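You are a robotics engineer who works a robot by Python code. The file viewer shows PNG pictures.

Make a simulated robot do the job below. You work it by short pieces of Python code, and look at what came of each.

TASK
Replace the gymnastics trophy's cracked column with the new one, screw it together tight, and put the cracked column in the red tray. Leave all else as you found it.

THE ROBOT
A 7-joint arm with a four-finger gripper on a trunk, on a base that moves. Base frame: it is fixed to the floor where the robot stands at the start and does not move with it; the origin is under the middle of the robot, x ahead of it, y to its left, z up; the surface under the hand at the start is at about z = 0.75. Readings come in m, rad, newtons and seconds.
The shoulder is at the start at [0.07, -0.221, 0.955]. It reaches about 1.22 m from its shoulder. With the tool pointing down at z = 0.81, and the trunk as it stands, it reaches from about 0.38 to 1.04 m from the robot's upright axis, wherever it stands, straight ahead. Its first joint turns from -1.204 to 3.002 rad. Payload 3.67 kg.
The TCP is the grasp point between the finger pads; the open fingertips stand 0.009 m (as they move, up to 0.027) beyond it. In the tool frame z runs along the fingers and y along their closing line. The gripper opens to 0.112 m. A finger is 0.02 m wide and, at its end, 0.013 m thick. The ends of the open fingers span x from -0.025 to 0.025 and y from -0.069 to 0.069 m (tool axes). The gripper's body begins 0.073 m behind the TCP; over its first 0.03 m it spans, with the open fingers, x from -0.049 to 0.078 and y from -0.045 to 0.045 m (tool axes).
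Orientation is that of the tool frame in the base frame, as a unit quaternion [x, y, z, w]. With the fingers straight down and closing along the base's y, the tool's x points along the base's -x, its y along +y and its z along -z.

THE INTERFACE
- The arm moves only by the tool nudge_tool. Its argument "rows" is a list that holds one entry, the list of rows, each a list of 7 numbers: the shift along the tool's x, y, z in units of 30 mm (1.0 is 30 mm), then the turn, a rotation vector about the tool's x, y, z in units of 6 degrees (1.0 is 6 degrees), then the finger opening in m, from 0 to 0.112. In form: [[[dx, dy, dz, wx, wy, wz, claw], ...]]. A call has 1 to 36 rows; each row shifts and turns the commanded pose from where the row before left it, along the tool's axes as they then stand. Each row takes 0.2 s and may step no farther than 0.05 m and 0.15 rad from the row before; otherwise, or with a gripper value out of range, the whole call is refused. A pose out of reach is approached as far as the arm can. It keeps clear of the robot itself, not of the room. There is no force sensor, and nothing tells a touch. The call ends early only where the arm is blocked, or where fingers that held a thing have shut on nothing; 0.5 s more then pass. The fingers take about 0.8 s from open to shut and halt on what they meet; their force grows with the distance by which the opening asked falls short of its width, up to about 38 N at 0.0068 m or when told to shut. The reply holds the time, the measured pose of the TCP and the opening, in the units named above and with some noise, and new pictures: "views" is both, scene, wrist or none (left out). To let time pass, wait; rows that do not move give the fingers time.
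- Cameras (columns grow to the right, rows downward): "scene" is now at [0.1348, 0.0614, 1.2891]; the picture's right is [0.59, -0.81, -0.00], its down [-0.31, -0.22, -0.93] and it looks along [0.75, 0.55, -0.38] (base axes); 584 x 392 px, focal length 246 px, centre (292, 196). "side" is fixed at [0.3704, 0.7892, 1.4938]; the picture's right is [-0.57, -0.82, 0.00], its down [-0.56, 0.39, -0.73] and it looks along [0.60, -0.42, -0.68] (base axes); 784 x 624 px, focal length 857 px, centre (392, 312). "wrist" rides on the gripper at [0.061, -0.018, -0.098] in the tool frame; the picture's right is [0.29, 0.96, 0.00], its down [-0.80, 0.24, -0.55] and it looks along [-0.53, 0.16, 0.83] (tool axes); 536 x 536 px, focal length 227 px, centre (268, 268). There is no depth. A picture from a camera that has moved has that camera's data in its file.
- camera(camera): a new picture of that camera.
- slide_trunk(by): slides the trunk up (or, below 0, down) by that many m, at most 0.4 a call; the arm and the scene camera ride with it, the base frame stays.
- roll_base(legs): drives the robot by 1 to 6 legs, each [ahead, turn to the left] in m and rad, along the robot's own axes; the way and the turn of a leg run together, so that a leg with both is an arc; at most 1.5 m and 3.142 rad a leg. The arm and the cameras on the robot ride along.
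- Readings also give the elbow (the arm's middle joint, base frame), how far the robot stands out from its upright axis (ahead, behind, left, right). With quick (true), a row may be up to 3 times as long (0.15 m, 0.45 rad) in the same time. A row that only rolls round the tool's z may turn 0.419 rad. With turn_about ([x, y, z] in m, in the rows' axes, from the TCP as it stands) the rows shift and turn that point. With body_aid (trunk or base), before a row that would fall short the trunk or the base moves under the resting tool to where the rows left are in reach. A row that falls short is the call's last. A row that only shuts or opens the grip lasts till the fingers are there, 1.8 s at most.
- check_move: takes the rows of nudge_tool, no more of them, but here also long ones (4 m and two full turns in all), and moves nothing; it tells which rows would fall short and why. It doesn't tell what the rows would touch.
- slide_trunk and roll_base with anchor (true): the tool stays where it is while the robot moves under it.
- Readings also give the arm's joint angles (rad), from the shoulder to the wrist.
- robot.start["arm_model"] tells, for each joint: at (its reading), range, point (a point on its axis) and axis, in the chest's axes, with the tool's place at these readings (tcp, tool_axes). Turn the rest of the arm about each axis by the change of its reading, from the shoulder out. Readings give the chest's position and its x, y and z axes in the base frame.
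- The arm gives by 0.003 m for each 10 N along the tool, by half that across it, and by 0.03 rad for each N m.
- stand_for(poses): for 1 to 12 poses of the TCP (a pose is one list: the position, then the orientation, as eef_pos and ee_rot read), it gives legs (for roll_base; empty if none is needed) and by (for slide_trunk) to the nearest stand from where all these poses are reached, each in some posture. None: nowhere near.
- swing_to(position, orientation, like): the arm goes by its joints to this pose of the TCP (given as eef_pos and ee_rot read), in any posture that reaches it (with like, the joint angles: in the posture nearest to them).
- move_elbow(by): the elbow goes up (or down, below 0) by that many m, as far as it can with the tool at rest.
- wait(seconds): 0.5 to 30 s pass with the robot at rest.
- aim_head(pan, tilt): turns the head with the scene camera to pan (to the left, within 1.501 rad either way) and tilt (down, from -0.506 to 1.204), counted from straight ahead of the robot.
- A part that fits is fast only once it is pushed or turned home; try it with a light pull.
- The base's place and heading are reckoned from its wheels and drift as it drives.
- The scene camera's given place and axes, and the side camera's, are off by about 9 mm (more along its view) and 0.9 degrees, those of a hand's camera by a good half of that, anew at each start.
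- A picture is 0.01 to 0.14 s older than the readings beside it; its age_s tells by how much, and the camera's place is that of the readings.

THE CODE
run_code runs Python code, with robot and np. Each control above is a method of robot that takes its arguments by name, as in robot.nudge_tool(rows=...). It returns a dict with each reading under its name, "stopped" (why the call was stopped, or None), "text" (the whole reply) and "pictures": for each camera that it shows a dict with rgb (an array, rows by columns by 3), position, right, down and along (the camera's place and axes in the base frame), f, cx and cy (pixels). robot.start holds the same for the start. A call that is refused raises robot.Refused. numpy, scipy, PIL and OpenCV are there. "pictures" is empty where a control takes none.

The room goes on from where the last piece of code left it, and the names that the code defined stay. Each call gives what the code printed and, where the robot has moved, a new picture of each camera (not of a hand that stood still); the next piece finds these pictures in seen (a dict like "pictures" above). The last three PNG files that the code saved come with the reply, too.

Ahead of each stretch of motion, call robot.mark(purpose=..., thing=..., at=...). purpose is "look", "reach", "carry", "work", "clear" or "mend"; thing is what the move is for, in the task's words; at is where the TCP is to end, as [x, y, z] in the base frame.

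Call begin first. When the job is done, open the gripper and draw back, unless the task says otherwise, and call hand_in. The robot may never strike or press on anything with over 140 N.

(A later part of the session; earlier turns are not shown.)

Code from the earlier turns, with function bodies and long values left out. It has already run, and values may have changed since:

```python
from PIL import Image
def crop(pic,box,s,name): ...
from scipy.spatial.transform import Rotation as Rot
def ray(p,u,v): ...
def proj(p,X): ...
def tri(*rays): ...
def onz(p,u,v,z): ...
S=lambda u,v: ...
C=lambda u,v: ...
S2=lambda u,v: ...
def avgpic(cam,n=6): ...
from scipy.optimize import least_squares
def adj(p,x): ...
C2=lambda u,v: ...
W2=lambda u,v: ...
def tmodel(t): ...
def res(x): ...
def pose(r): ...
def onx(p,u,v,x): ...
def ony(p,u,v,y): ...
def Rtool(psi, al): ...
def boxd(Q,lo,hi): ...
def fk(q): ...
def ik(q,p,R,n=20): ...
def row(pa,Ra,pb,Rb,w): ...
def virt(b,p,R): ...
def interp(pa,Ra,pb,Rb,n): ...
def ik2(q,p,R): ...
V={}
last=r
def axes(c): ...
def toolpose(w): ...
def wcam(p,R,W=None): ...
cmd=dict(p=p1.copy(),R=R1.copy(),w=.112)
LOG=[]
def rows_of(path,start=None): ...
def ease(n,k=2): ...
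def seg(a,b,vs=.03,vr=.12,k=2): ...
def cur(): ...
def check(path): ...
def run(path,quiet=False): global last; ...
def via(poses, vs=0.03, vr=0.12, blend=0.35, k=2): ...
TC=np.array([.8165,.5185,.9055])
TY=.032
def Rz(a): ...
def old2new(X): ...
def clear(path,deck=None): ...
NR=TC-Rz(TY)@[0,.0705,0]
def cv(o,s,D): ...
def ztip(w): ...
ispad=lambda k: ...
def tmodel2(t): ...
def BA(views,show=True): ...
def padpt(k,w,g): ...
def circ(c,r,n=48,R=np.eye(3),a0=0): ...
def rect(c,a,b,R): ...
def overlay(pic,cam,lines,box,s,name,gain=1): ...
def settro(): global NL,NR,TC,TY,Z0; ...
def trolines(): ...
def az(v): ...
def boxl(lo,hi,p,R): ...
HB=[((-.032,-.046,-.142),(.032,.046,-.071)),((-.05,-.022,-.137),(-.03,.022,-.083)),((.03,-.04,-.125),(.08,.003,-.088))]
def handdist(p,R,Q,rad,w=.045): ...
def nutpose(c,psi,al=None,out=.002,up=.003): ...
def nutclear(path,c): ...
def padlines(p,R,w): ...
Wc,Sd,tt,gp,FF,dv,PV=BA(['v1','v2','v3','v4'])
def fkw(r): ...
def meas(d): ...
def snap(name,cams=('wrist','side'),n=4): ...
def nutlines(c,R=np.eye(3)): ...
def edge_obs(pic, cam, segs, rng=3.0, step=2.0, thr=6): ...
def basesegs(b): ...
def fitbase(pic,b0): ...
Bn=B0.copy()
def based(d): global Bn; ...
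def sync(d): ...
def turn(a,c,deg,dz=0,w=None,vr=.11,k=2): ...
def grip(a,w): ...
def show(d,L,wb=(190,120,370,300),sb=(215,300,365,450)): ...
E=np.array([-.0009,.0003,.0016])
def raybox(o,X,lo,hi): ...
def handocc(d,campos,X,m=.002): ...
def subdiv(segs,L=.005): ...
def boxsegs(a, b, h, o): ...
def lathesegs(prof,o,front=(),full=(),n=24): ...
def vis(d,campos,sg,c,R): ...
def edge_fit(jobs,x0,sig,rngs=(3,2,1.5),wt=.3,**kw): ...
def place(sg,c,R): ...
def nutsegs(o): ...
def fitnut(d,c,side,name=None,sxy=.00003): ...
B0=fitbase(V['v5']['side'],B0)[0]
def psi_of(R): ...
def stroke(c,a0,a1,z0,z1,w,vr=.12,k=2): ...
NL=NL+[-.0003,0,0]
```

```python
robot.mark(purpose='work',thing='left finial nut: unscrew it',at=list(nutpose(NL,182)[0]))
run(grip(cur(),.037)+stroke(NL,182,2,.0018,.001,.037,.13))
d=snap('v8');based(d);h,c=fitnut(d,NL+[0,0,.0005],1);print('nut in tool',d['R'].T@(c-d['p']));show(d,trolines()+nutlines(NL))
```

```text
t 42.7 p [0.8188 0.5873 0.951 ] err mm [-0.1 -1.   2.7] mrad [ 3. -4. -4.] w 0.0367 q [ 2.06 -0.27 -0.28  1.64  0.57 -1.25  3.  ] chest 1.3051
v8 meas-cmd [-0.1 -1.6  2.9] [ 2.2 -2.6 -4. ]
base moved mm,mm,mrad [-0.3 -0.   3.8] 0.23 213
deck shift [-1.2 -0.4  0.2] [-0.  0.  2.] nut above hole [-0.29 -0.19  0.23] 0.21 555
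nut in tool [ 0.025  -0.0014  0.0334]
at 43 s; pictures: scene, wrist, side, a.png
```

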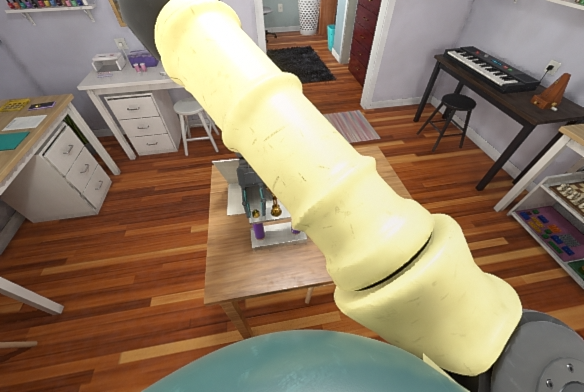

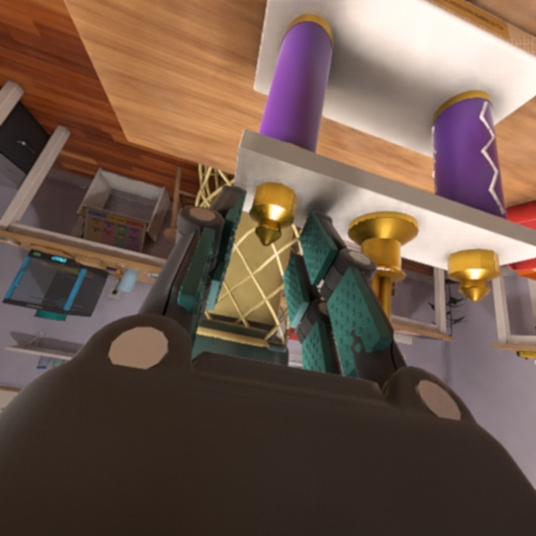

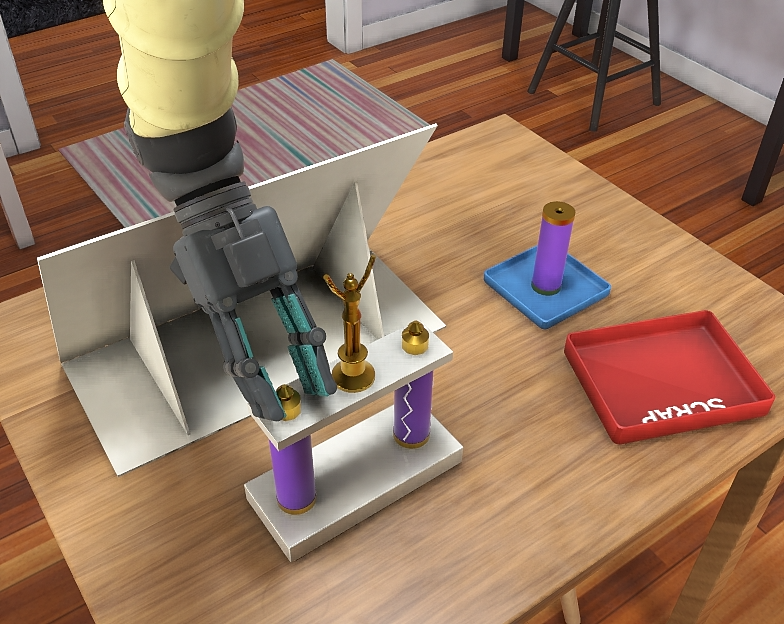

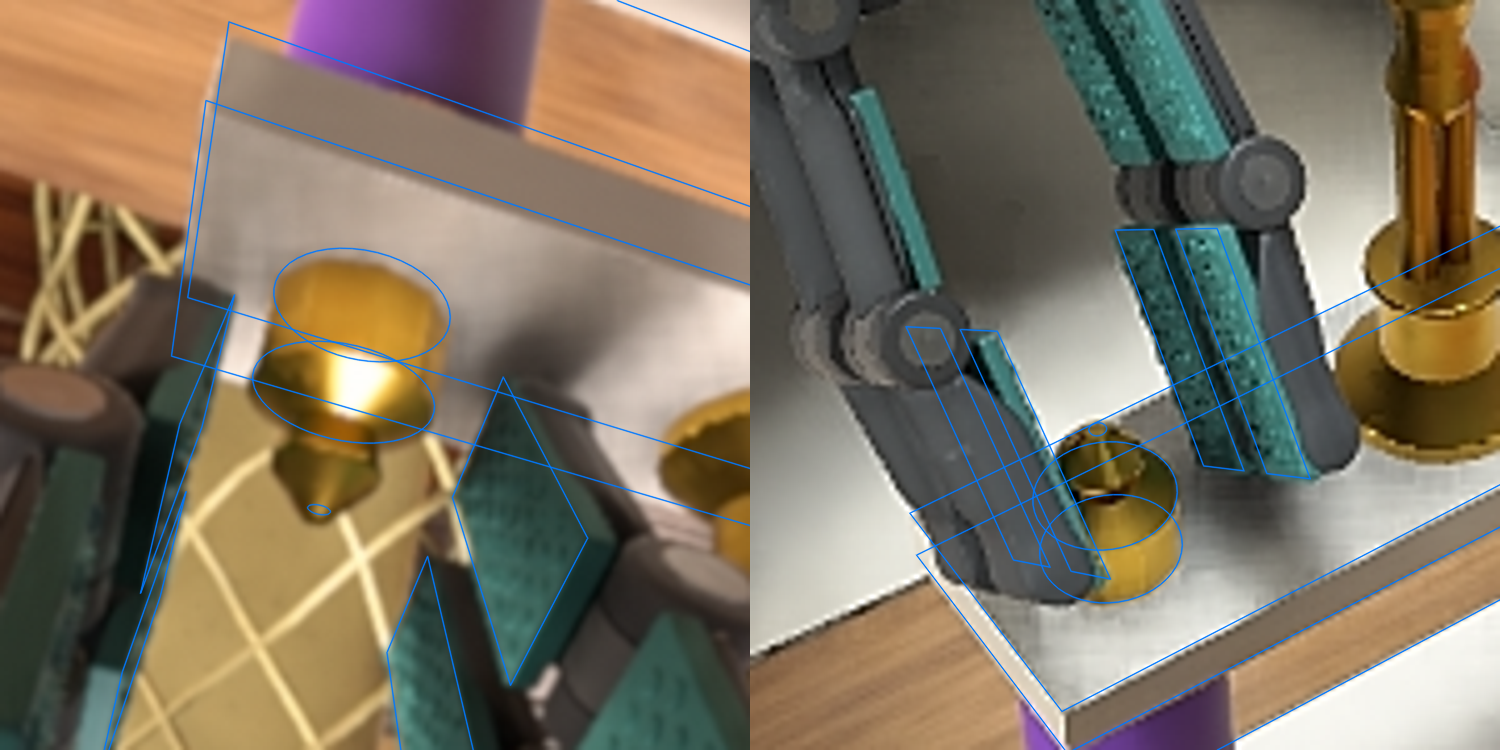

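```python
def fade(path,e,n=7):
    return [(p+np.array(e)*max(0,1-(i+1)/n),R,w) for i,(p,R,w) in enumerate(path)]
e0=np.array([-.0005,.0013,-.0012]);g=[(cmd['p']+e0,cmd['R'],.03)];g+=grip(g[-1],.016)
run(g+fade(stroke(NL,2,182,.001,.0021,.016,.115),e0))
d=snap('v9');based(d);h,c=fitnut(d,NL+[0,0,.001],1);print('nut in tool',d['R'].T@(c-d['p']));show(d,trolines()+nutlines(NL))
turned={'L':324,'R':0}
```

```text
t 49.8 p [0.8182 0.5902 0.9503] err mm [-0.2  1.9  0.9] mrad [ 6. -6. -3.] w 0.0263 q [ 2.13  0.29  0.4   2.28 -2.48 -1.01  2.63] chest 1.3055
v9 meas-cmd [-0.4  0.9  1.6] [ 6.7 -5.8 -4.5]
base moved mm,mm,mrad [ 0.1  0.8 -0. ] 0.19 205
deck shift [1.4 0.5 0.4] [-0. -0. -4.] nut above hole [-0.29 -0.2   1.05] 0.18 626
nut in tool [ 0.0253 -0.0004  0.0315]
at 50 s; pictures: scene, wrist, side, a.png
```

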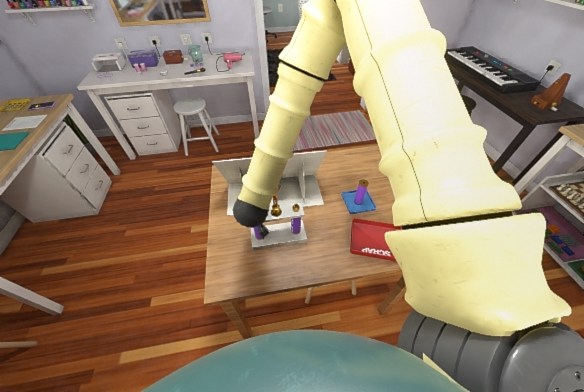

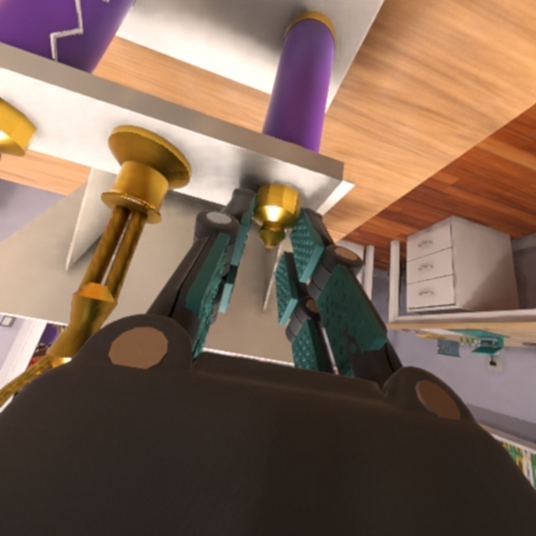

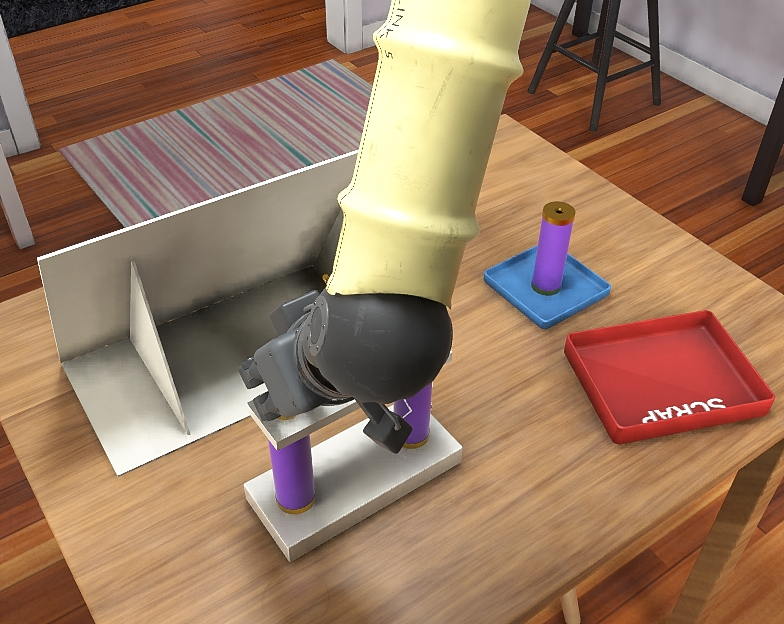

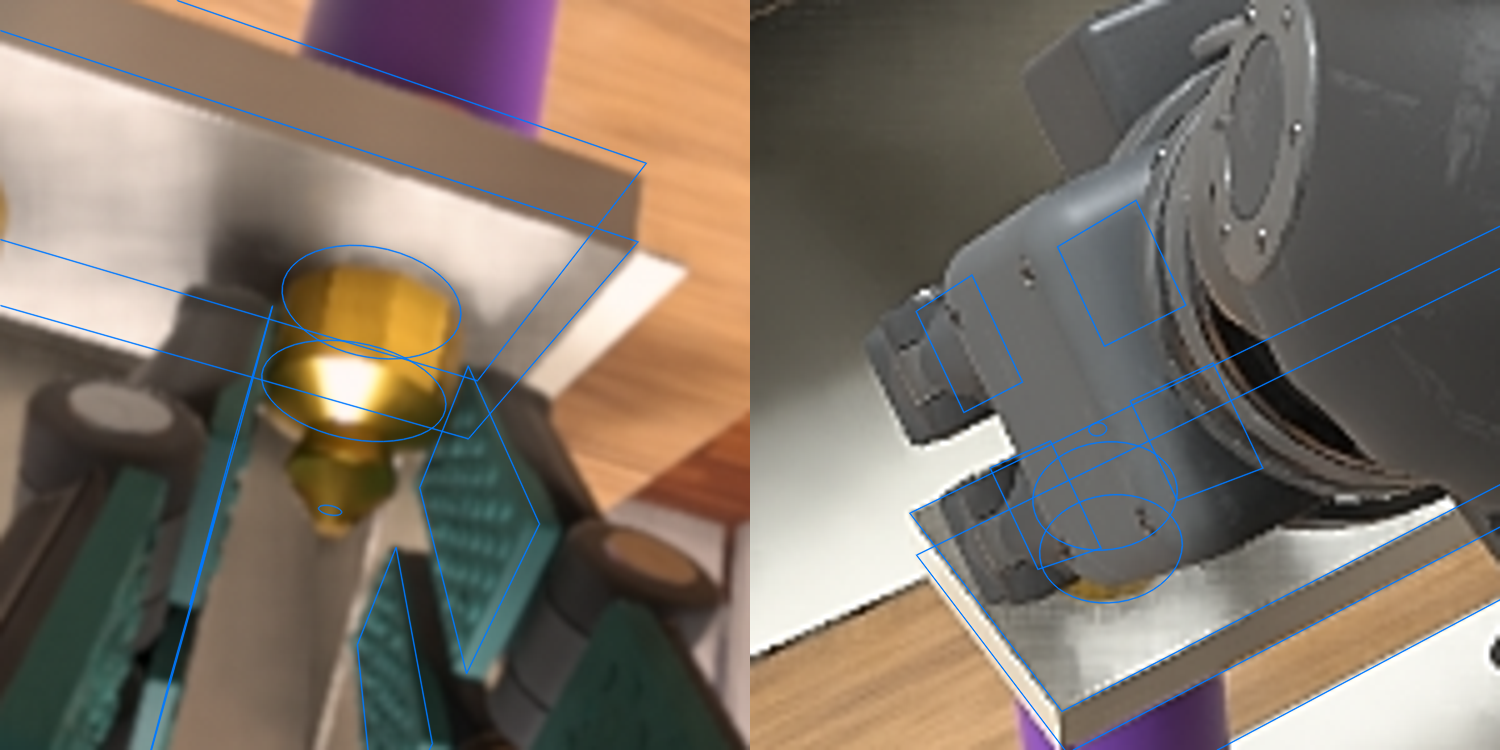

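```python
TC0=TC.copy();TY0=TY;nv=[9]
def look_(side=None,z=0,**kw):
    global TC,TY
    nv[0]+=1;d=snap('v%d'%nv[0],n=3);based(d)
    TC=TC0+np.r_[(Bn-B0)[:2],0];TY=TY0+(Bn-B0)[2]
    if side:
        d['h'],d['c']=fitnut(d,TC+Rz(TY)@[0,side*.07,z],side,**kw);d['z']=(d['c']-d['h'])[2];print('nut in tool',d['R'].T@(d['c']-d['p']))
    return d
def regrip(N,side,a0,a1,z,w=.037):
    # open at a1, swing back to a0, then measure the centring
    e=cmd['p']-nutpose(N-E+[0,0,z],a1)[0]
    run(grip(cur(),w)+fade(stroke(N,a1,a0,z,z,w,.135),e,10));d=look_(side,z)
    t=d['R'].T@(d['c']-d['p']);e0=d['R'][:,1]*t[1]
    return d,np.clip(e0,-.003,.003)
def gripturn(N,a0,a1,z0,z1,e0,w=.016,vr=.115):
    g=[(cmd['p']+e0,cmd['R'],.03)];g+=grip(g[-1],w);e=g[0][0]-nutpose(N-E+[0,0,z0],a0)[0]
    run(g+fade(stroke(N,a0,a1,z0,z1,w,vr),e,10))
NL=NL+[.0005,.0004,0]
d,e0=regrip(NL,1,2,182,.0013);print(e0)
gripturn(NL,2,182,.0013,.0030,e0);turned['L']+=180
d=look_(1,.002);show(d,trolines()+nutlines(d['c']))
```

```text
t 55.8 p [0.8194 0.5895 0.9498] err mm [0.  0.8 1.2] mrad [-2. -4. -6.] w 0.0366 q [ 2.06 -0.27 -0.28  1.64  0.58 -1.25  3.01] chest 1.3052
v10 meas-cmd [0.1 0.6 2.2] [-1.7 -2.5 -6.7]
base moved mm,mm,mrad [ 0.2  0.5 -0.8] 0.22 212
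deck shift [-0.3 -0.3  0.1] [-0.  0. -1.] nut above hole [0. 0. 1.] 0.2 536
nut in tool [0.0249 0.0001 0.0321]
[ 0.     -0.0001  0.    ]
t 62.9 p [0.8191 0.5898 0.9502] err mm [ 0.2  1.1 -0.1] mrad [  5.  -2. -14.] w 0.026 q [ 2.14  0.28  0.4   2.27 -2.47 -1.    2.63] chest 1.3049
v11 meas-cmd [-0.3  0.5  0.6] [  3.6  -4.2 -12.7]
base moved mm,mm,mrad [ 0.9  1.  -8.7] 0.17 207
deck shift [ 0.1 -0.7  0.2] [-0. -1. -1.] nut above hole [-0.   -0.    1.32] 0.15 627
nut in tool [ 0.0251 -0.0003  0.0314]
at 63 s; pictures: scene, wrist, side, a.png
```

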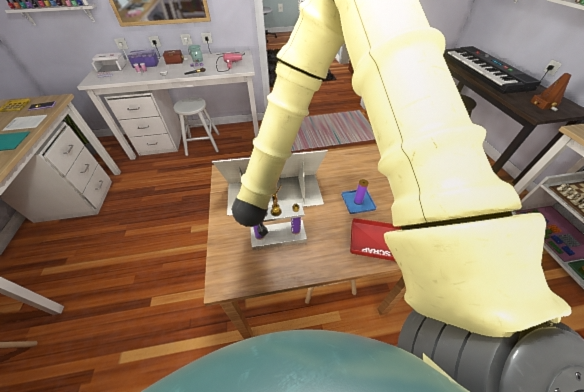

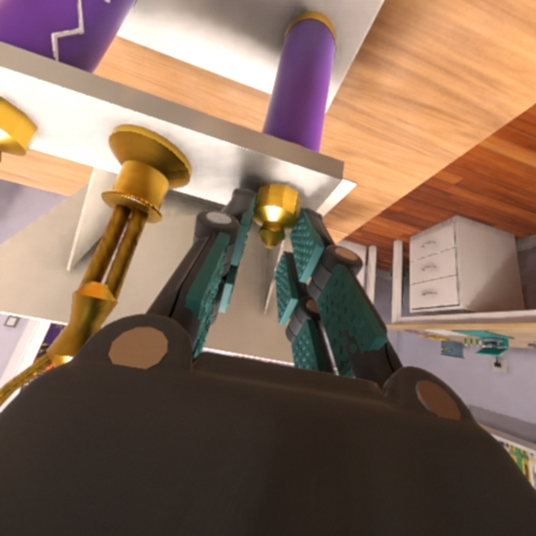

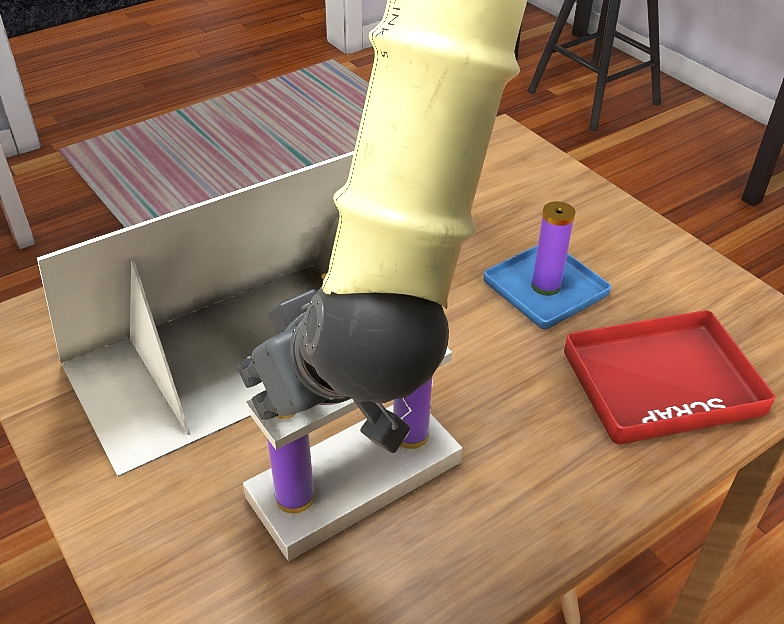

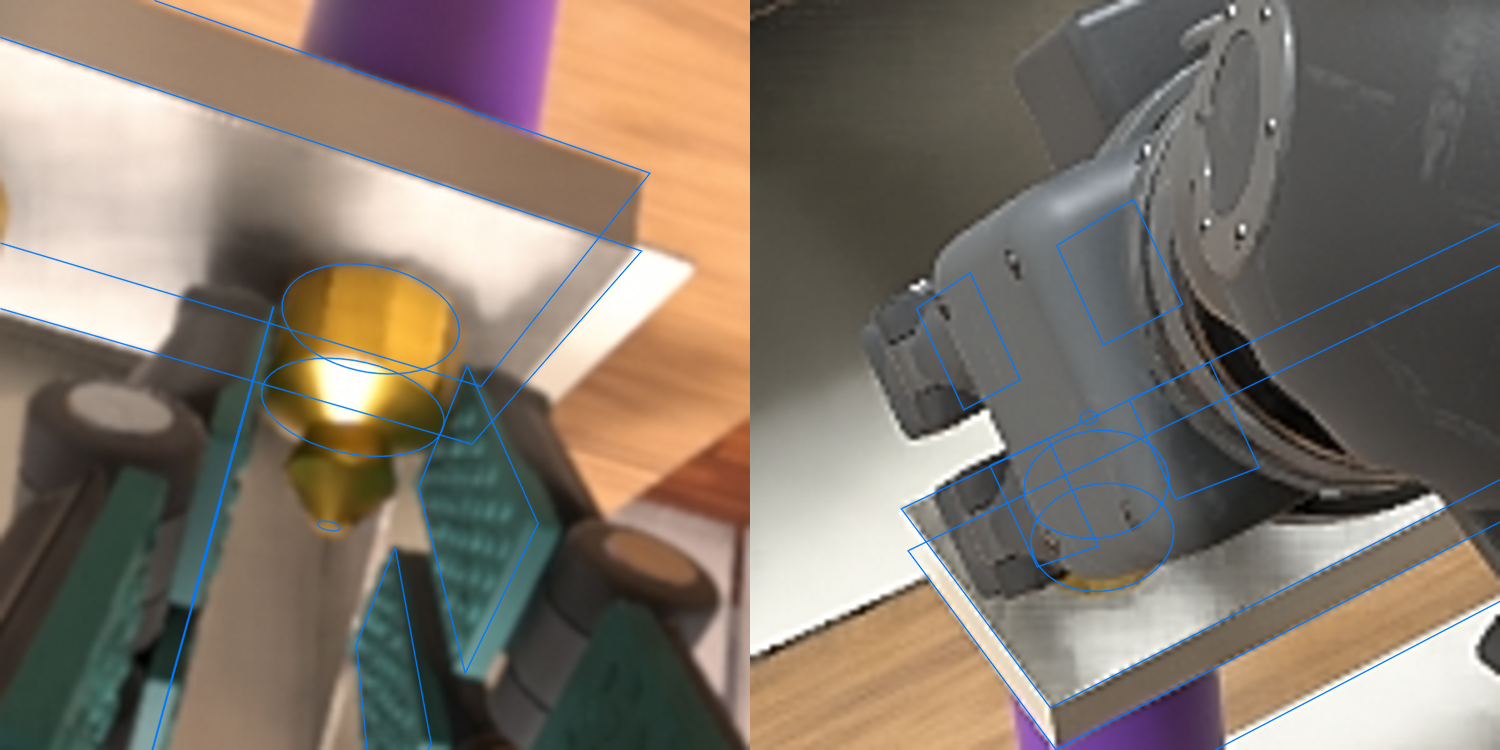

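```python
d,e0=regrip(NL,1,2,182,.002);print(e0)
gripturn(NL,2,182,.002,.0035,e0);turned['L']+=180
d=look_(1,.002);show(d,trolines()+nutlines(d['c']))
```

```text
t 68.9 p [0.8193 0.5895 0.9482] err mm [-0.1  0.8 -1.1] mrad [ -5.  -5. -14.] w 0.0368 q [ 2.06 -0.27 -0.27  1.63  0.58 -1.25  3.02] chest 1.3053
v12 meas-cmd [-0.3  0.7 -0.6] [ -3.8  -3.  -14.9]
base moved mm,mm,mrad [ 0.9  0.8 -9.3] 0.21 211
deck shift [-1.1  0.   0.2] [-1.  0. -1.] nut above hole [-0.    0.    1.34] 0.22 544
nut in tool [ 0.0239 -0.0004  0.0295]
[-0.      0.0004 -0.    ]
t 76.0 p [0.8188 0.591  0.9501] err mm [-0.1  2.3 -0.7] mrad [  2.  -4. -11.] w 0.0261 q [ 2.13  0.27  0.39  2.27 -2.47 -1.    2.64] chest 1.3057
v13 meas-cmd [-0.1  1.9 -1.2] [  1.9  -4.3 -12.6]
base moved mm,mm,mrad [ 0.5  1.7 -3.7] 0.21 203
deck shift [0.5 0.  0.3] [-1. -0. -1.] nut above hole [-0.   -0.    1.86] 0.17 629
nut in tool [ 0.0244 -0.0001  0.0296]
at 76 s; pictures: scene, wrist, side, a.png
```

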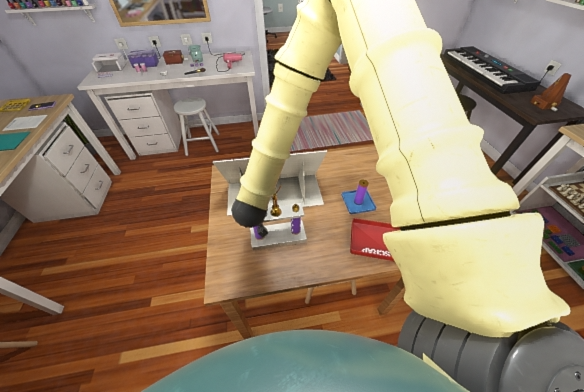

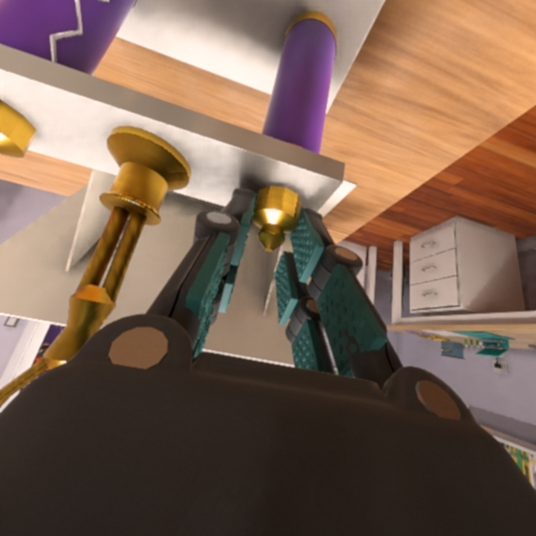

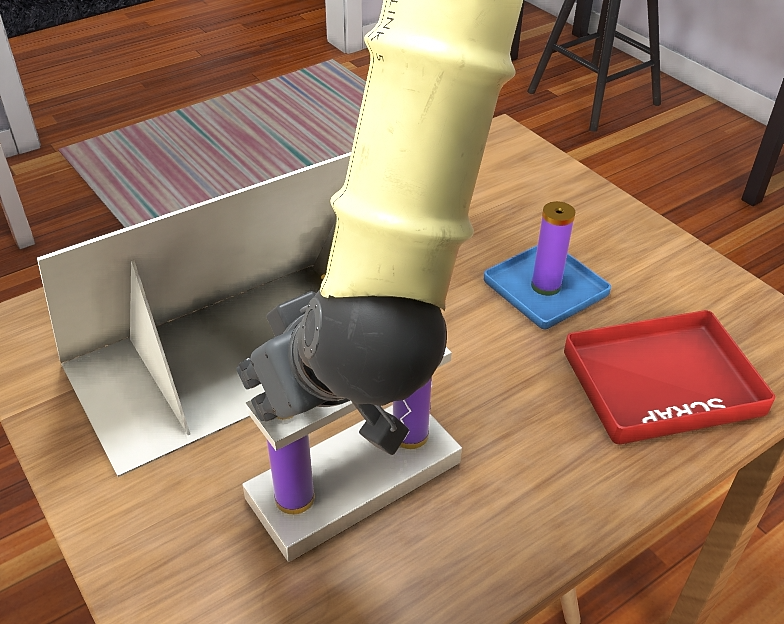

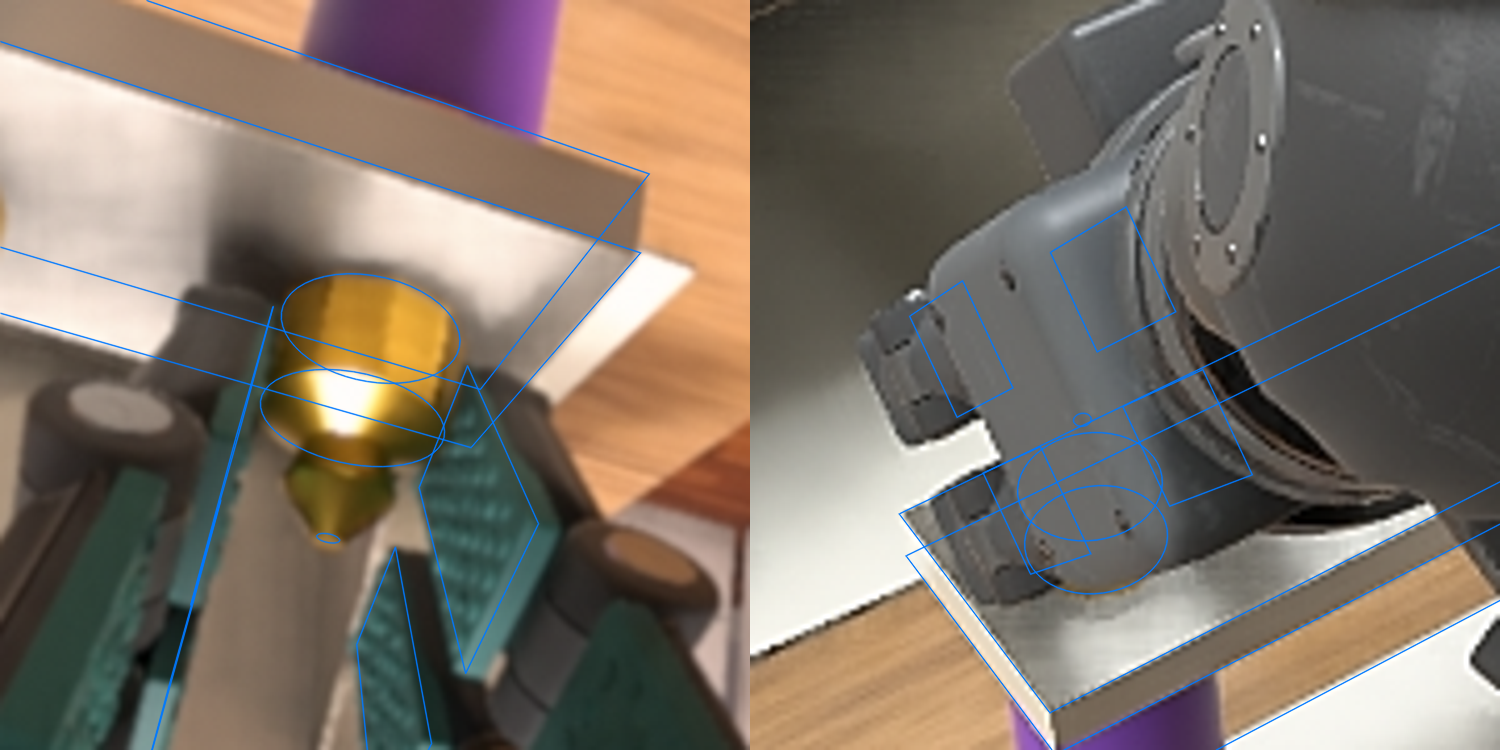

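```python
E=np.zeros(3);est=dict(p=d['p'].copy(),R=d['R'].copy());sync(d)
def run(path,quiet=False):
    global last
    for i in range(0,len(path),36):
        ch=path[i:i+36];last=robot.nudge_tool(rows=[rows_of(ch)])
        A=[fkw(last),pose(last)];p=np.mean([a[0] for a in A],0);R=Rot.from_matrix([a[1] for a in A]).mean().as_matrix()
        ep=(p-ch[-1][0])*1e3;er=Rot.from_matrix(R@ch[-1][1].T).as_rotvec()*1e3;cmd.update(p=p,R=R,w=ch[-1][2],tp=np.array(ch[-1][0]),tR=ch[-1][1])
        LOG.append((last['clock'],dict(cmd),last['gripper_width'],last['joint angles']))
        if not quiet: print('t',last['clock'],'p',p,'err mm',ep.round(1),'mrad',er.round(0),'w',last['gripper_width'],'q',np.round(last['joint angles'],2))
        if last['stopped']: print(last['text']);raise RuntimeError(last['stopped'])
    return last
def snap(name,cams=('wrist','side'),n=4):
    d={c:avgpic(c,n) for c in cams};d['r']=last;V[name]=d;d['p'],d['R']=meas(d);sync(d);d['cmd']=dict(cmd);d['name']=name;print(name,end=' ');return d
def regrip(N,side,a0,a1,z,w=.037):
    e=cmd['p']-nutpose(N+[0,0,z],a1)[0]
    run(grip(cur(),w)+fade(stroke(N,a1,a0,z,z,w,.135),e,10));d=look_(side,z-.001)
    t=d['R'].T@(d['c']-d['p']);e0=d['R'][:,1]*t[1]
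    return d,np.clip(e0,-.003,.003)
def gripturn(d,deg,dz,e0,w=.016,vr=.115):
    g=[(cmd['p']+e0,cmd['R'],.03)];g+=grip(g[-1],w)
    run(g+turn(g[-1],d['c'],deg,dz,vr=vr))
def nuts():
    global NL,NR
    NL=TC+Rz(TY)@[0,.0698,0];NR=TC-Rz(TY)@[0,.0698,0]
nuts()
d,e0=regrip(NL,1,2,182,.003)
gripturn(d,180,.0017,e0);turned['L']+=180
d=look_(1,.0028);show(d,trolines()+nutlines(d['c']));print(turned)
```

```text
t 82.1 p [0.8193 0.5892 0.9522] err mm [ 0.3 -1.2  0.4] mrad [-8.  1.  1.] w 0.0367 q [ 2.06 -0.27 -0.28  1.63  0.56 -1.26  3.02]
v14 base moved mm,mm,mrad [ 0.5  1.5 -4.3] 0.23 206
deck shift [-0.7 -0.4  0.2] [-0.  0. -1.] nut above hole [0.   0.   1.91] 0.17 539
nut in tool [ 0.0255 -0.0017  0.0325]
t 89.1 p [0.8151 0.5911 0.9515] err mm [-1.7  1.5 -2.6] mrad [ 8. -4.  0.] w 0.0257 q [ 2.14  0.28  0.39  2.28 -2.5  -1.    2.65]
v15 base moved mm,mm,mrad [-1.2  2.4 15.5] 0.21 208
deck shift [ 0.1 -0.5  0.1] [-0. -1. -1.] nut above hole [-0.    0.    2.14] 0.17 638
nut in tool [ 0.0259 -0.0005  0.0311]
{'L': 864, 'R': 0}
at 89 s; pictures: scene, wrist, side, a.png
```

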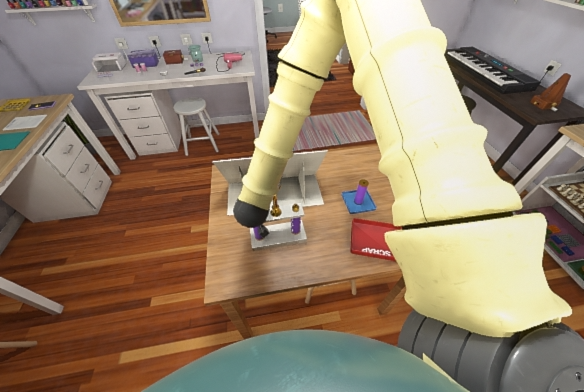

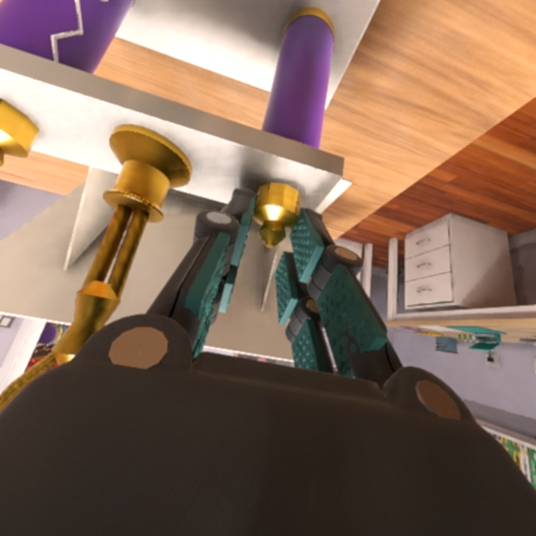

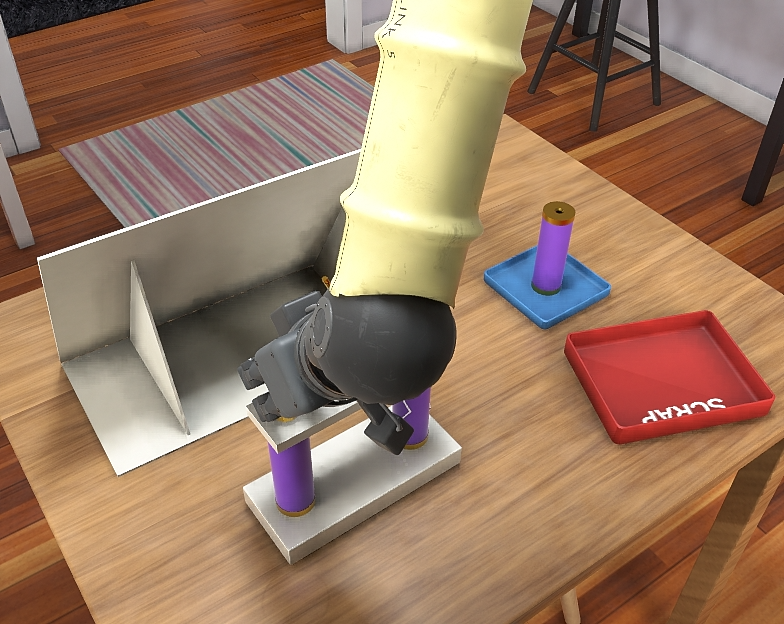

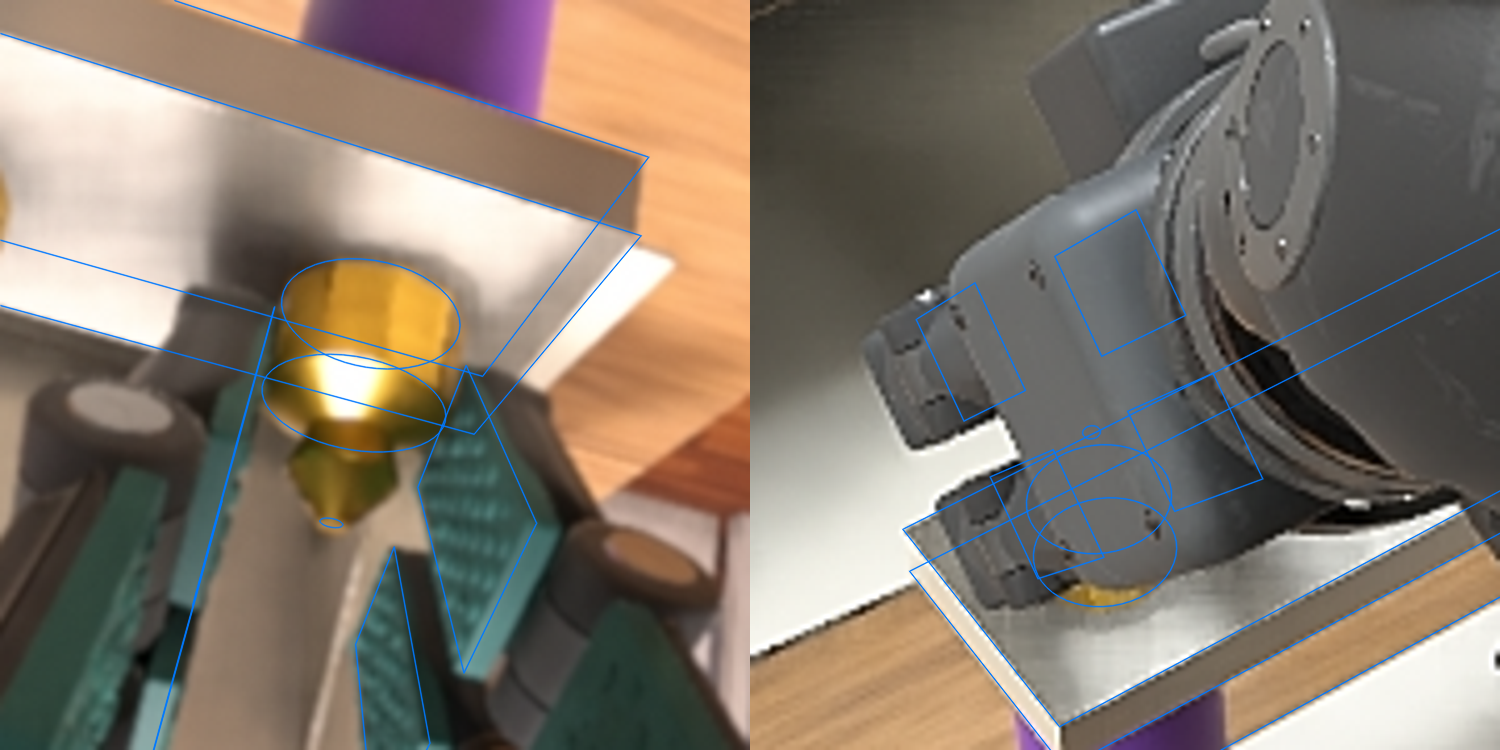

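```python
def ramp(path,e,n=12):
    return [(p+np.array(e)*min(1,(i+1)/n),R,w) for i,(p,R,w) in enumerate(path)]
def gripturn(d,deg,dz,e0,corr=(0,0,0),w=.016,vr=.115):
    g=[(cmd['p']+e0,cmd['R'],.03)];g+=grip(g[-1],w)
    run(g+ramp(turn(g[-1],d['c'],deg,dz,vr=vr),corr))
zL=d['z']
for it in range(2):
    nuts();d,e0=regrip(NL,1,2,182,zL)
    gripturn(d,180,.0015,e0,(.001,-.0014,.001));turned['L']+=180
    d=look_(1,zL+.0008);dz=d['z']-zL;zL=d['z'];print(turned,'rise',dz*1e3)
    if not .00015<dz<.0008: break
show(d,trolines()+nutlines(d['c']))
```

```text
t 95.1 p [0.8155 0.59   0.953 ] err mm [-0.5 -0.9  2. ] mrad [-5.  4. -9.] w 0.0369 q [ 2.06 -0.27 -0.27  1.64  0.57 -1.26  3.02]
v16 base moved mm,mm,mrad [-1.2  2.2 14.9] 0.23 211
deck shift [-0.8 -0.6  0.1] [-0.  0. -1.] nut above hole [0.  0.  2.6] 0.18 557
nut in tool [ 0.0257 -0.0011  0.0318]
t 102.0 p [0.8146 0.5901 0.9541] err mm [-0.4  1.4 -1.1] mrad [11. -5. -0.] w 0.0261 q [ 2.14  0.28  0.39  2.29 -2.49 -1.01  2.65]
v17 base moved mm,mm,mrad [-1.7  3.5 19.9] 0.22 215
deck shift [ 1.1 -1.4  0.3] [-0. -0. -7.] nut above hole [-0.   -0.    2.96] 0.18 658
nut in tool [0.026  0.0005 0.0324]
{'L': 1044, 'R': 0} rise 0.8289262640213124
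at 102 s; pictures: scene, wrist, side, a.png
```

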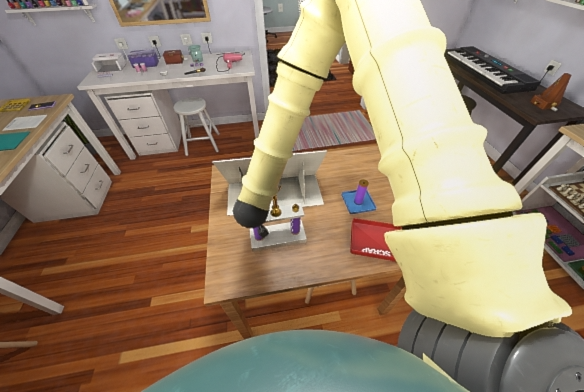

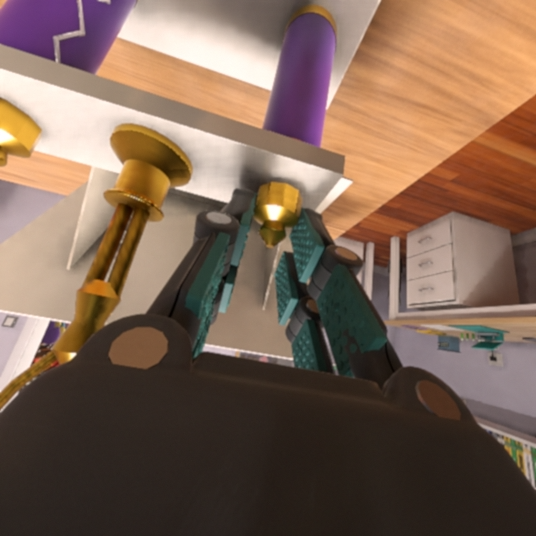

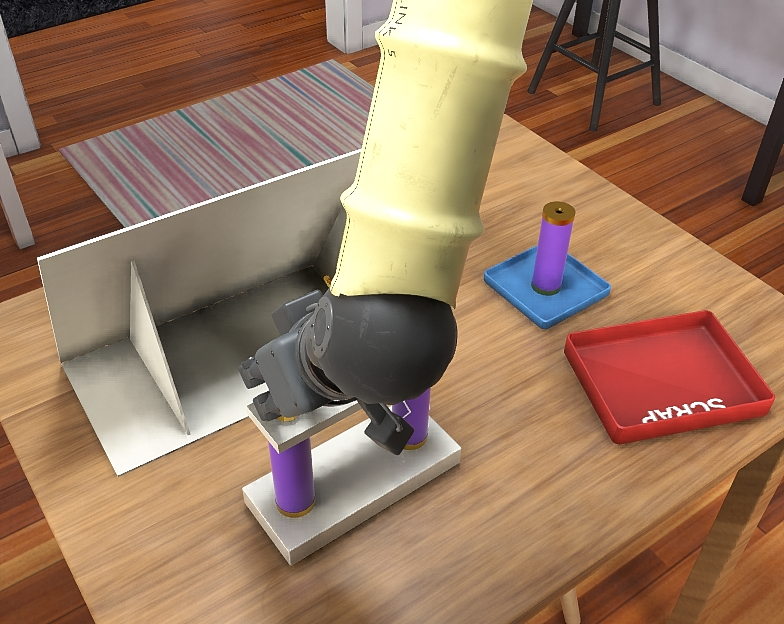

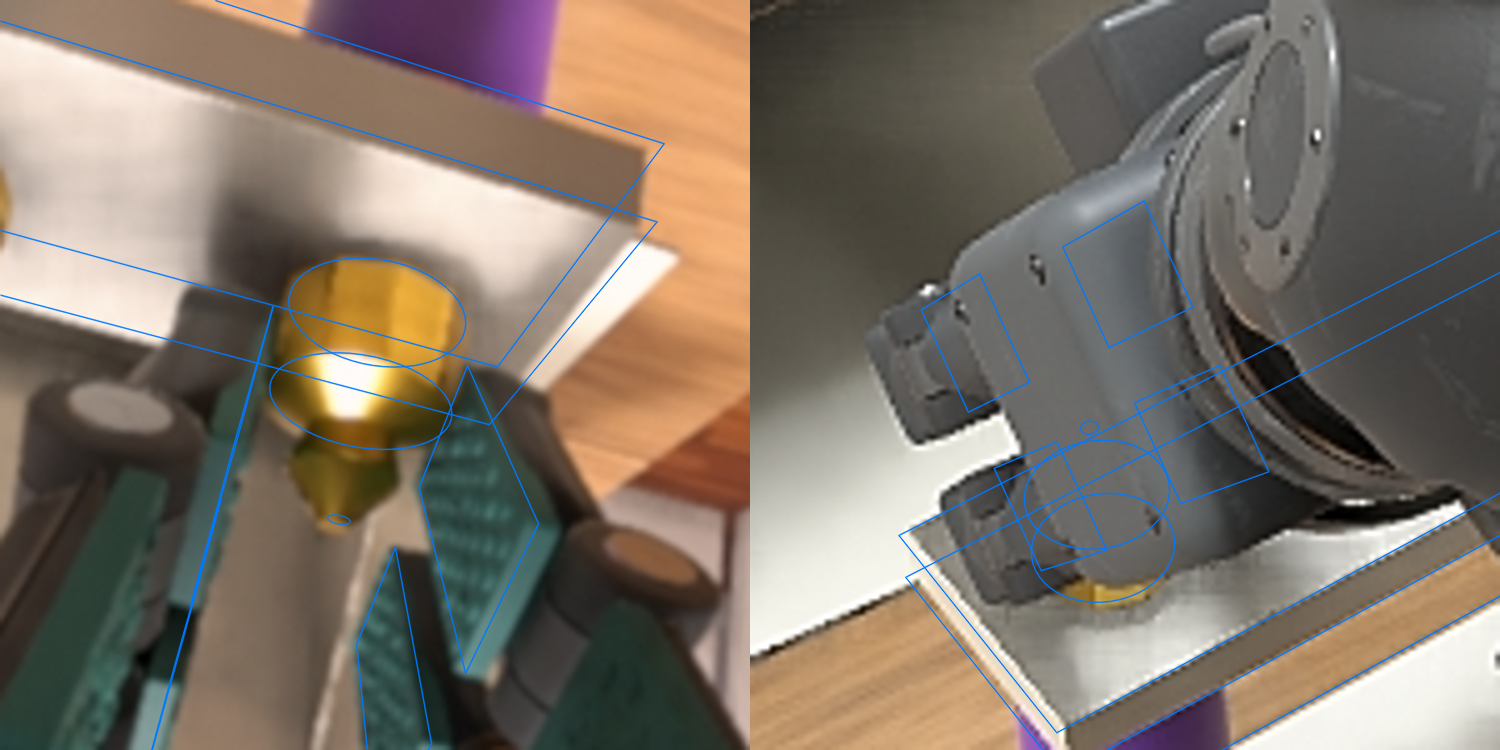

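```python
def fit6(d,name=None):
    Rd=Rz(TY);c=np.array([TC[0],TC[1],Z0]);o=Sd['position']
    sb=np.array(basesegs([0,0,0]))-[0,0,Z0]
    sp=np.array(vis(d,o,boxsegs(tt[7],tt[8],tt[10],Rd.T@(o-TC)),TC,Rd))+[0,0,tt[9]]
    sg=np.concatenate([sb,sp])
    f=lambda x:(Sd,place(sg,c+x[:3],Rot.from_rotvec(x[3:6]).as_matrix()@Rd))
    x,e,n=edge_fit([(d['side'],f)],np.zeros(6),[.003,.003,.0005,.02,.02,.02],step=1.5)
    if name: overlay(d['side'],Sd,[np.array(s) for s in f(x)[1]],(230,320,480,570),4.5,name)
    print('fit6',(x*1e3).round(1),e,n);return x
for v in ['v11','v13','v15','v16','v17']: fit6(V[v],'a.png')
a=np.hstack([overlay(V[v]['wrist'],None,[],(235,140,365,260),4,None) for v in ['v13','v15','v17']]);Image.fromarray(a).save('b.png')
```

```text
fit6 [  2.3  -2.5   0.3   0.3  -5.1 -33.1] 0.2 361
fit6 [  2.1  -1.9   0.2  -0.6  -9.5 -28.1] 0.17 344
fit6 [ 0.1 -1.2  0.3 -0.6 -3.3 -9.6] 0.24 372
fit6 [ 0.1 -1.3  0.1 -1.1 -1.  -8.2] 0.17 627
fit6 [-0.4 -0.5  0.2  6.6 -1.4 -1.8] 0.24 381
at 102 s; pictures: a.png, b.png
```

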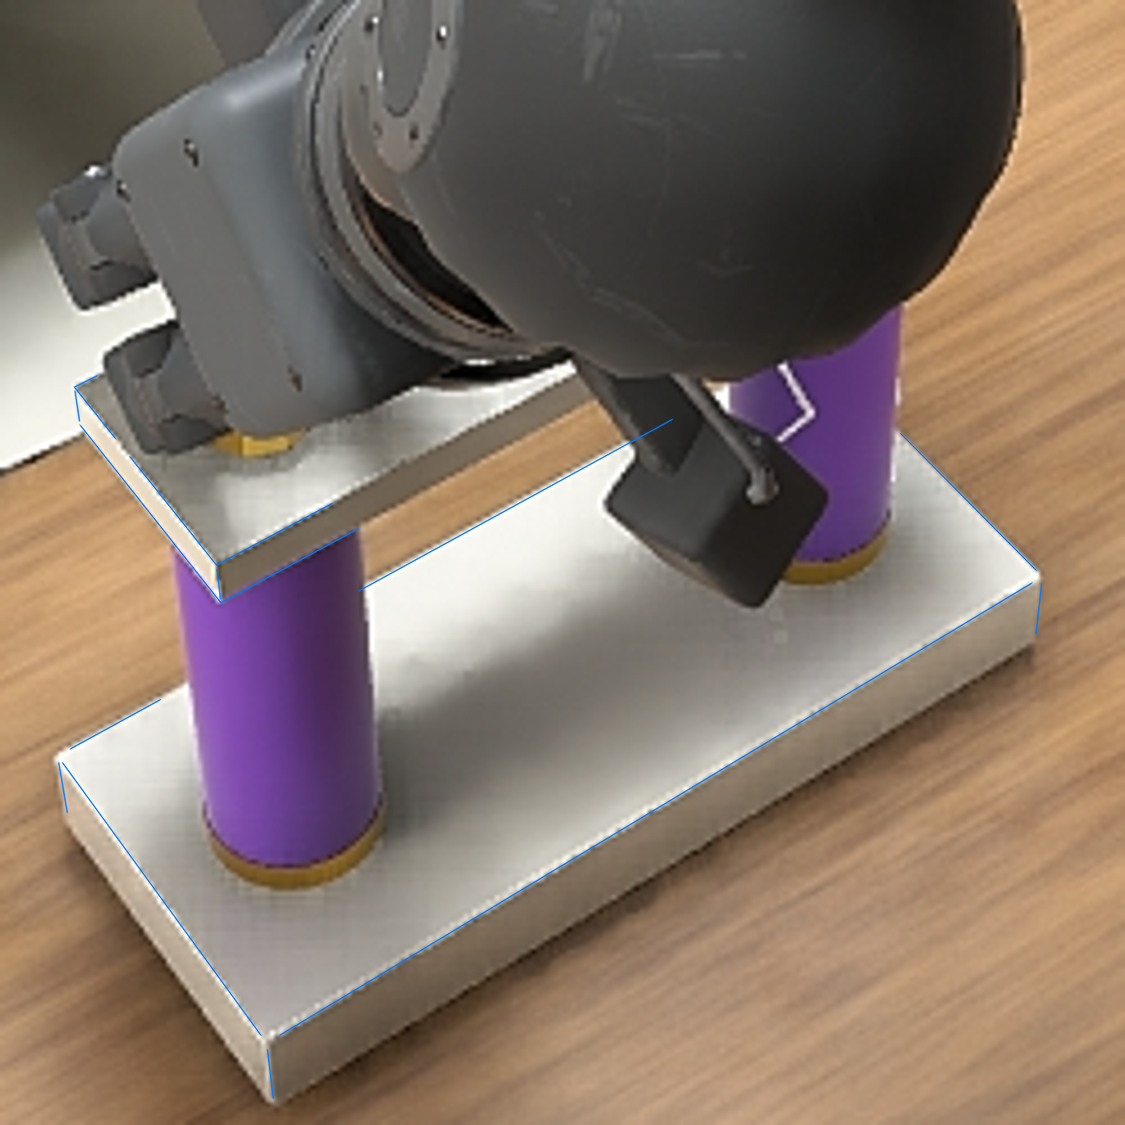

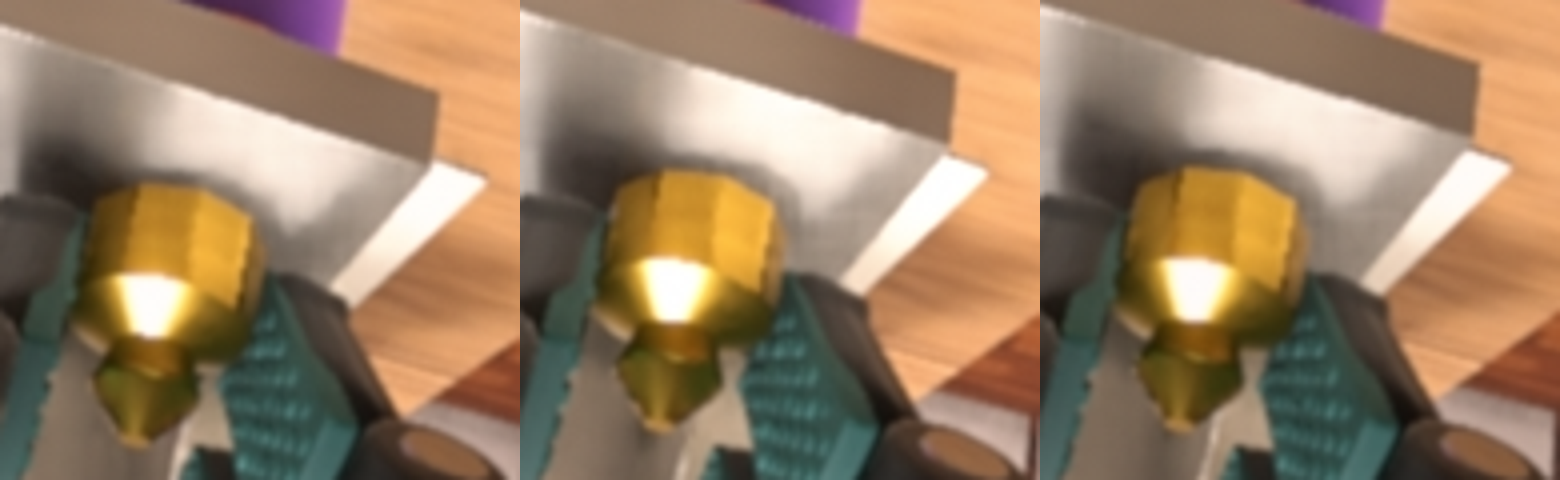

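```python
def gripturn(d,deg,dz,e0,corr=(0,0,0),lead=0,w=.016,vr=.115):
    g=[(cmd['p']+e0,cmd['R'],.03)];g+=grip(g[-1],w)
    pth=ramp(turn(g[-1],d['c'],deg,dz,vr=vr),corr);pth=pth[:-4]+ramp(pth[-4:],(0,0,lead),4)
    run(g+pth)
nuts();d,e0=regrip(NL,1,2,182,zL-.0005)
gripturn(d,180,.0005,e0,(.001,-.0017,.0007),.0012);turned['L']+=180
d=look_(1,zL+.0008);dz=d['z']-zL;zL=d['z'];print(turned,'rise',dz*1e3);fit6(d)
show(d,trolines()+nutlines(d['c']))
```

```text
t 108.0 p [0.8158 0.5926 0.952 ] err mm [0.6 0.6 0.6] mrad [-10.   2.   4.] w 0.0368 q [ 2.06 -0.28 -0.28  1.63  0.57 -1.26  3.01]
v18 base moved mm,mm,mrad [-2.1  3.5 23.7] 0.25 212
deck shift [-0.9 -0.3  0.1] [-0. -0. -3.] nut above hole [ 0.    0.   -0.24] 0.18 521
nut in tool [ 0.0259 -0.0002  0.0346]
t 115.1 p [0.8112 0.5918 0.9539] err mm [-0.7  2.1 -0.7] mrad [ 9. -2. -3.] w 0.0262 q [ 2.14  0.28  0.39  2.29 -2.5  -1.    2.65]
v19 base moved mm,mm,mrad [-2.4  4.2 27.6] 0.19 201
deck shift [ 1.4 -0.5  0.4] [ -0.  -0. -10.] nut above hole [-0.   -0.    3.56] 0.17 624
nut in tool [0.0239 0.0007 0.0336]
{'L': 1224, 'R': 0} rise 0.5961060167007926
fit6 [-0.4 -0.8  0.2 11.9 -0.2  0.8] 0.24 374
at 115 s; pictures: scene, wrist, side, a.png
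```

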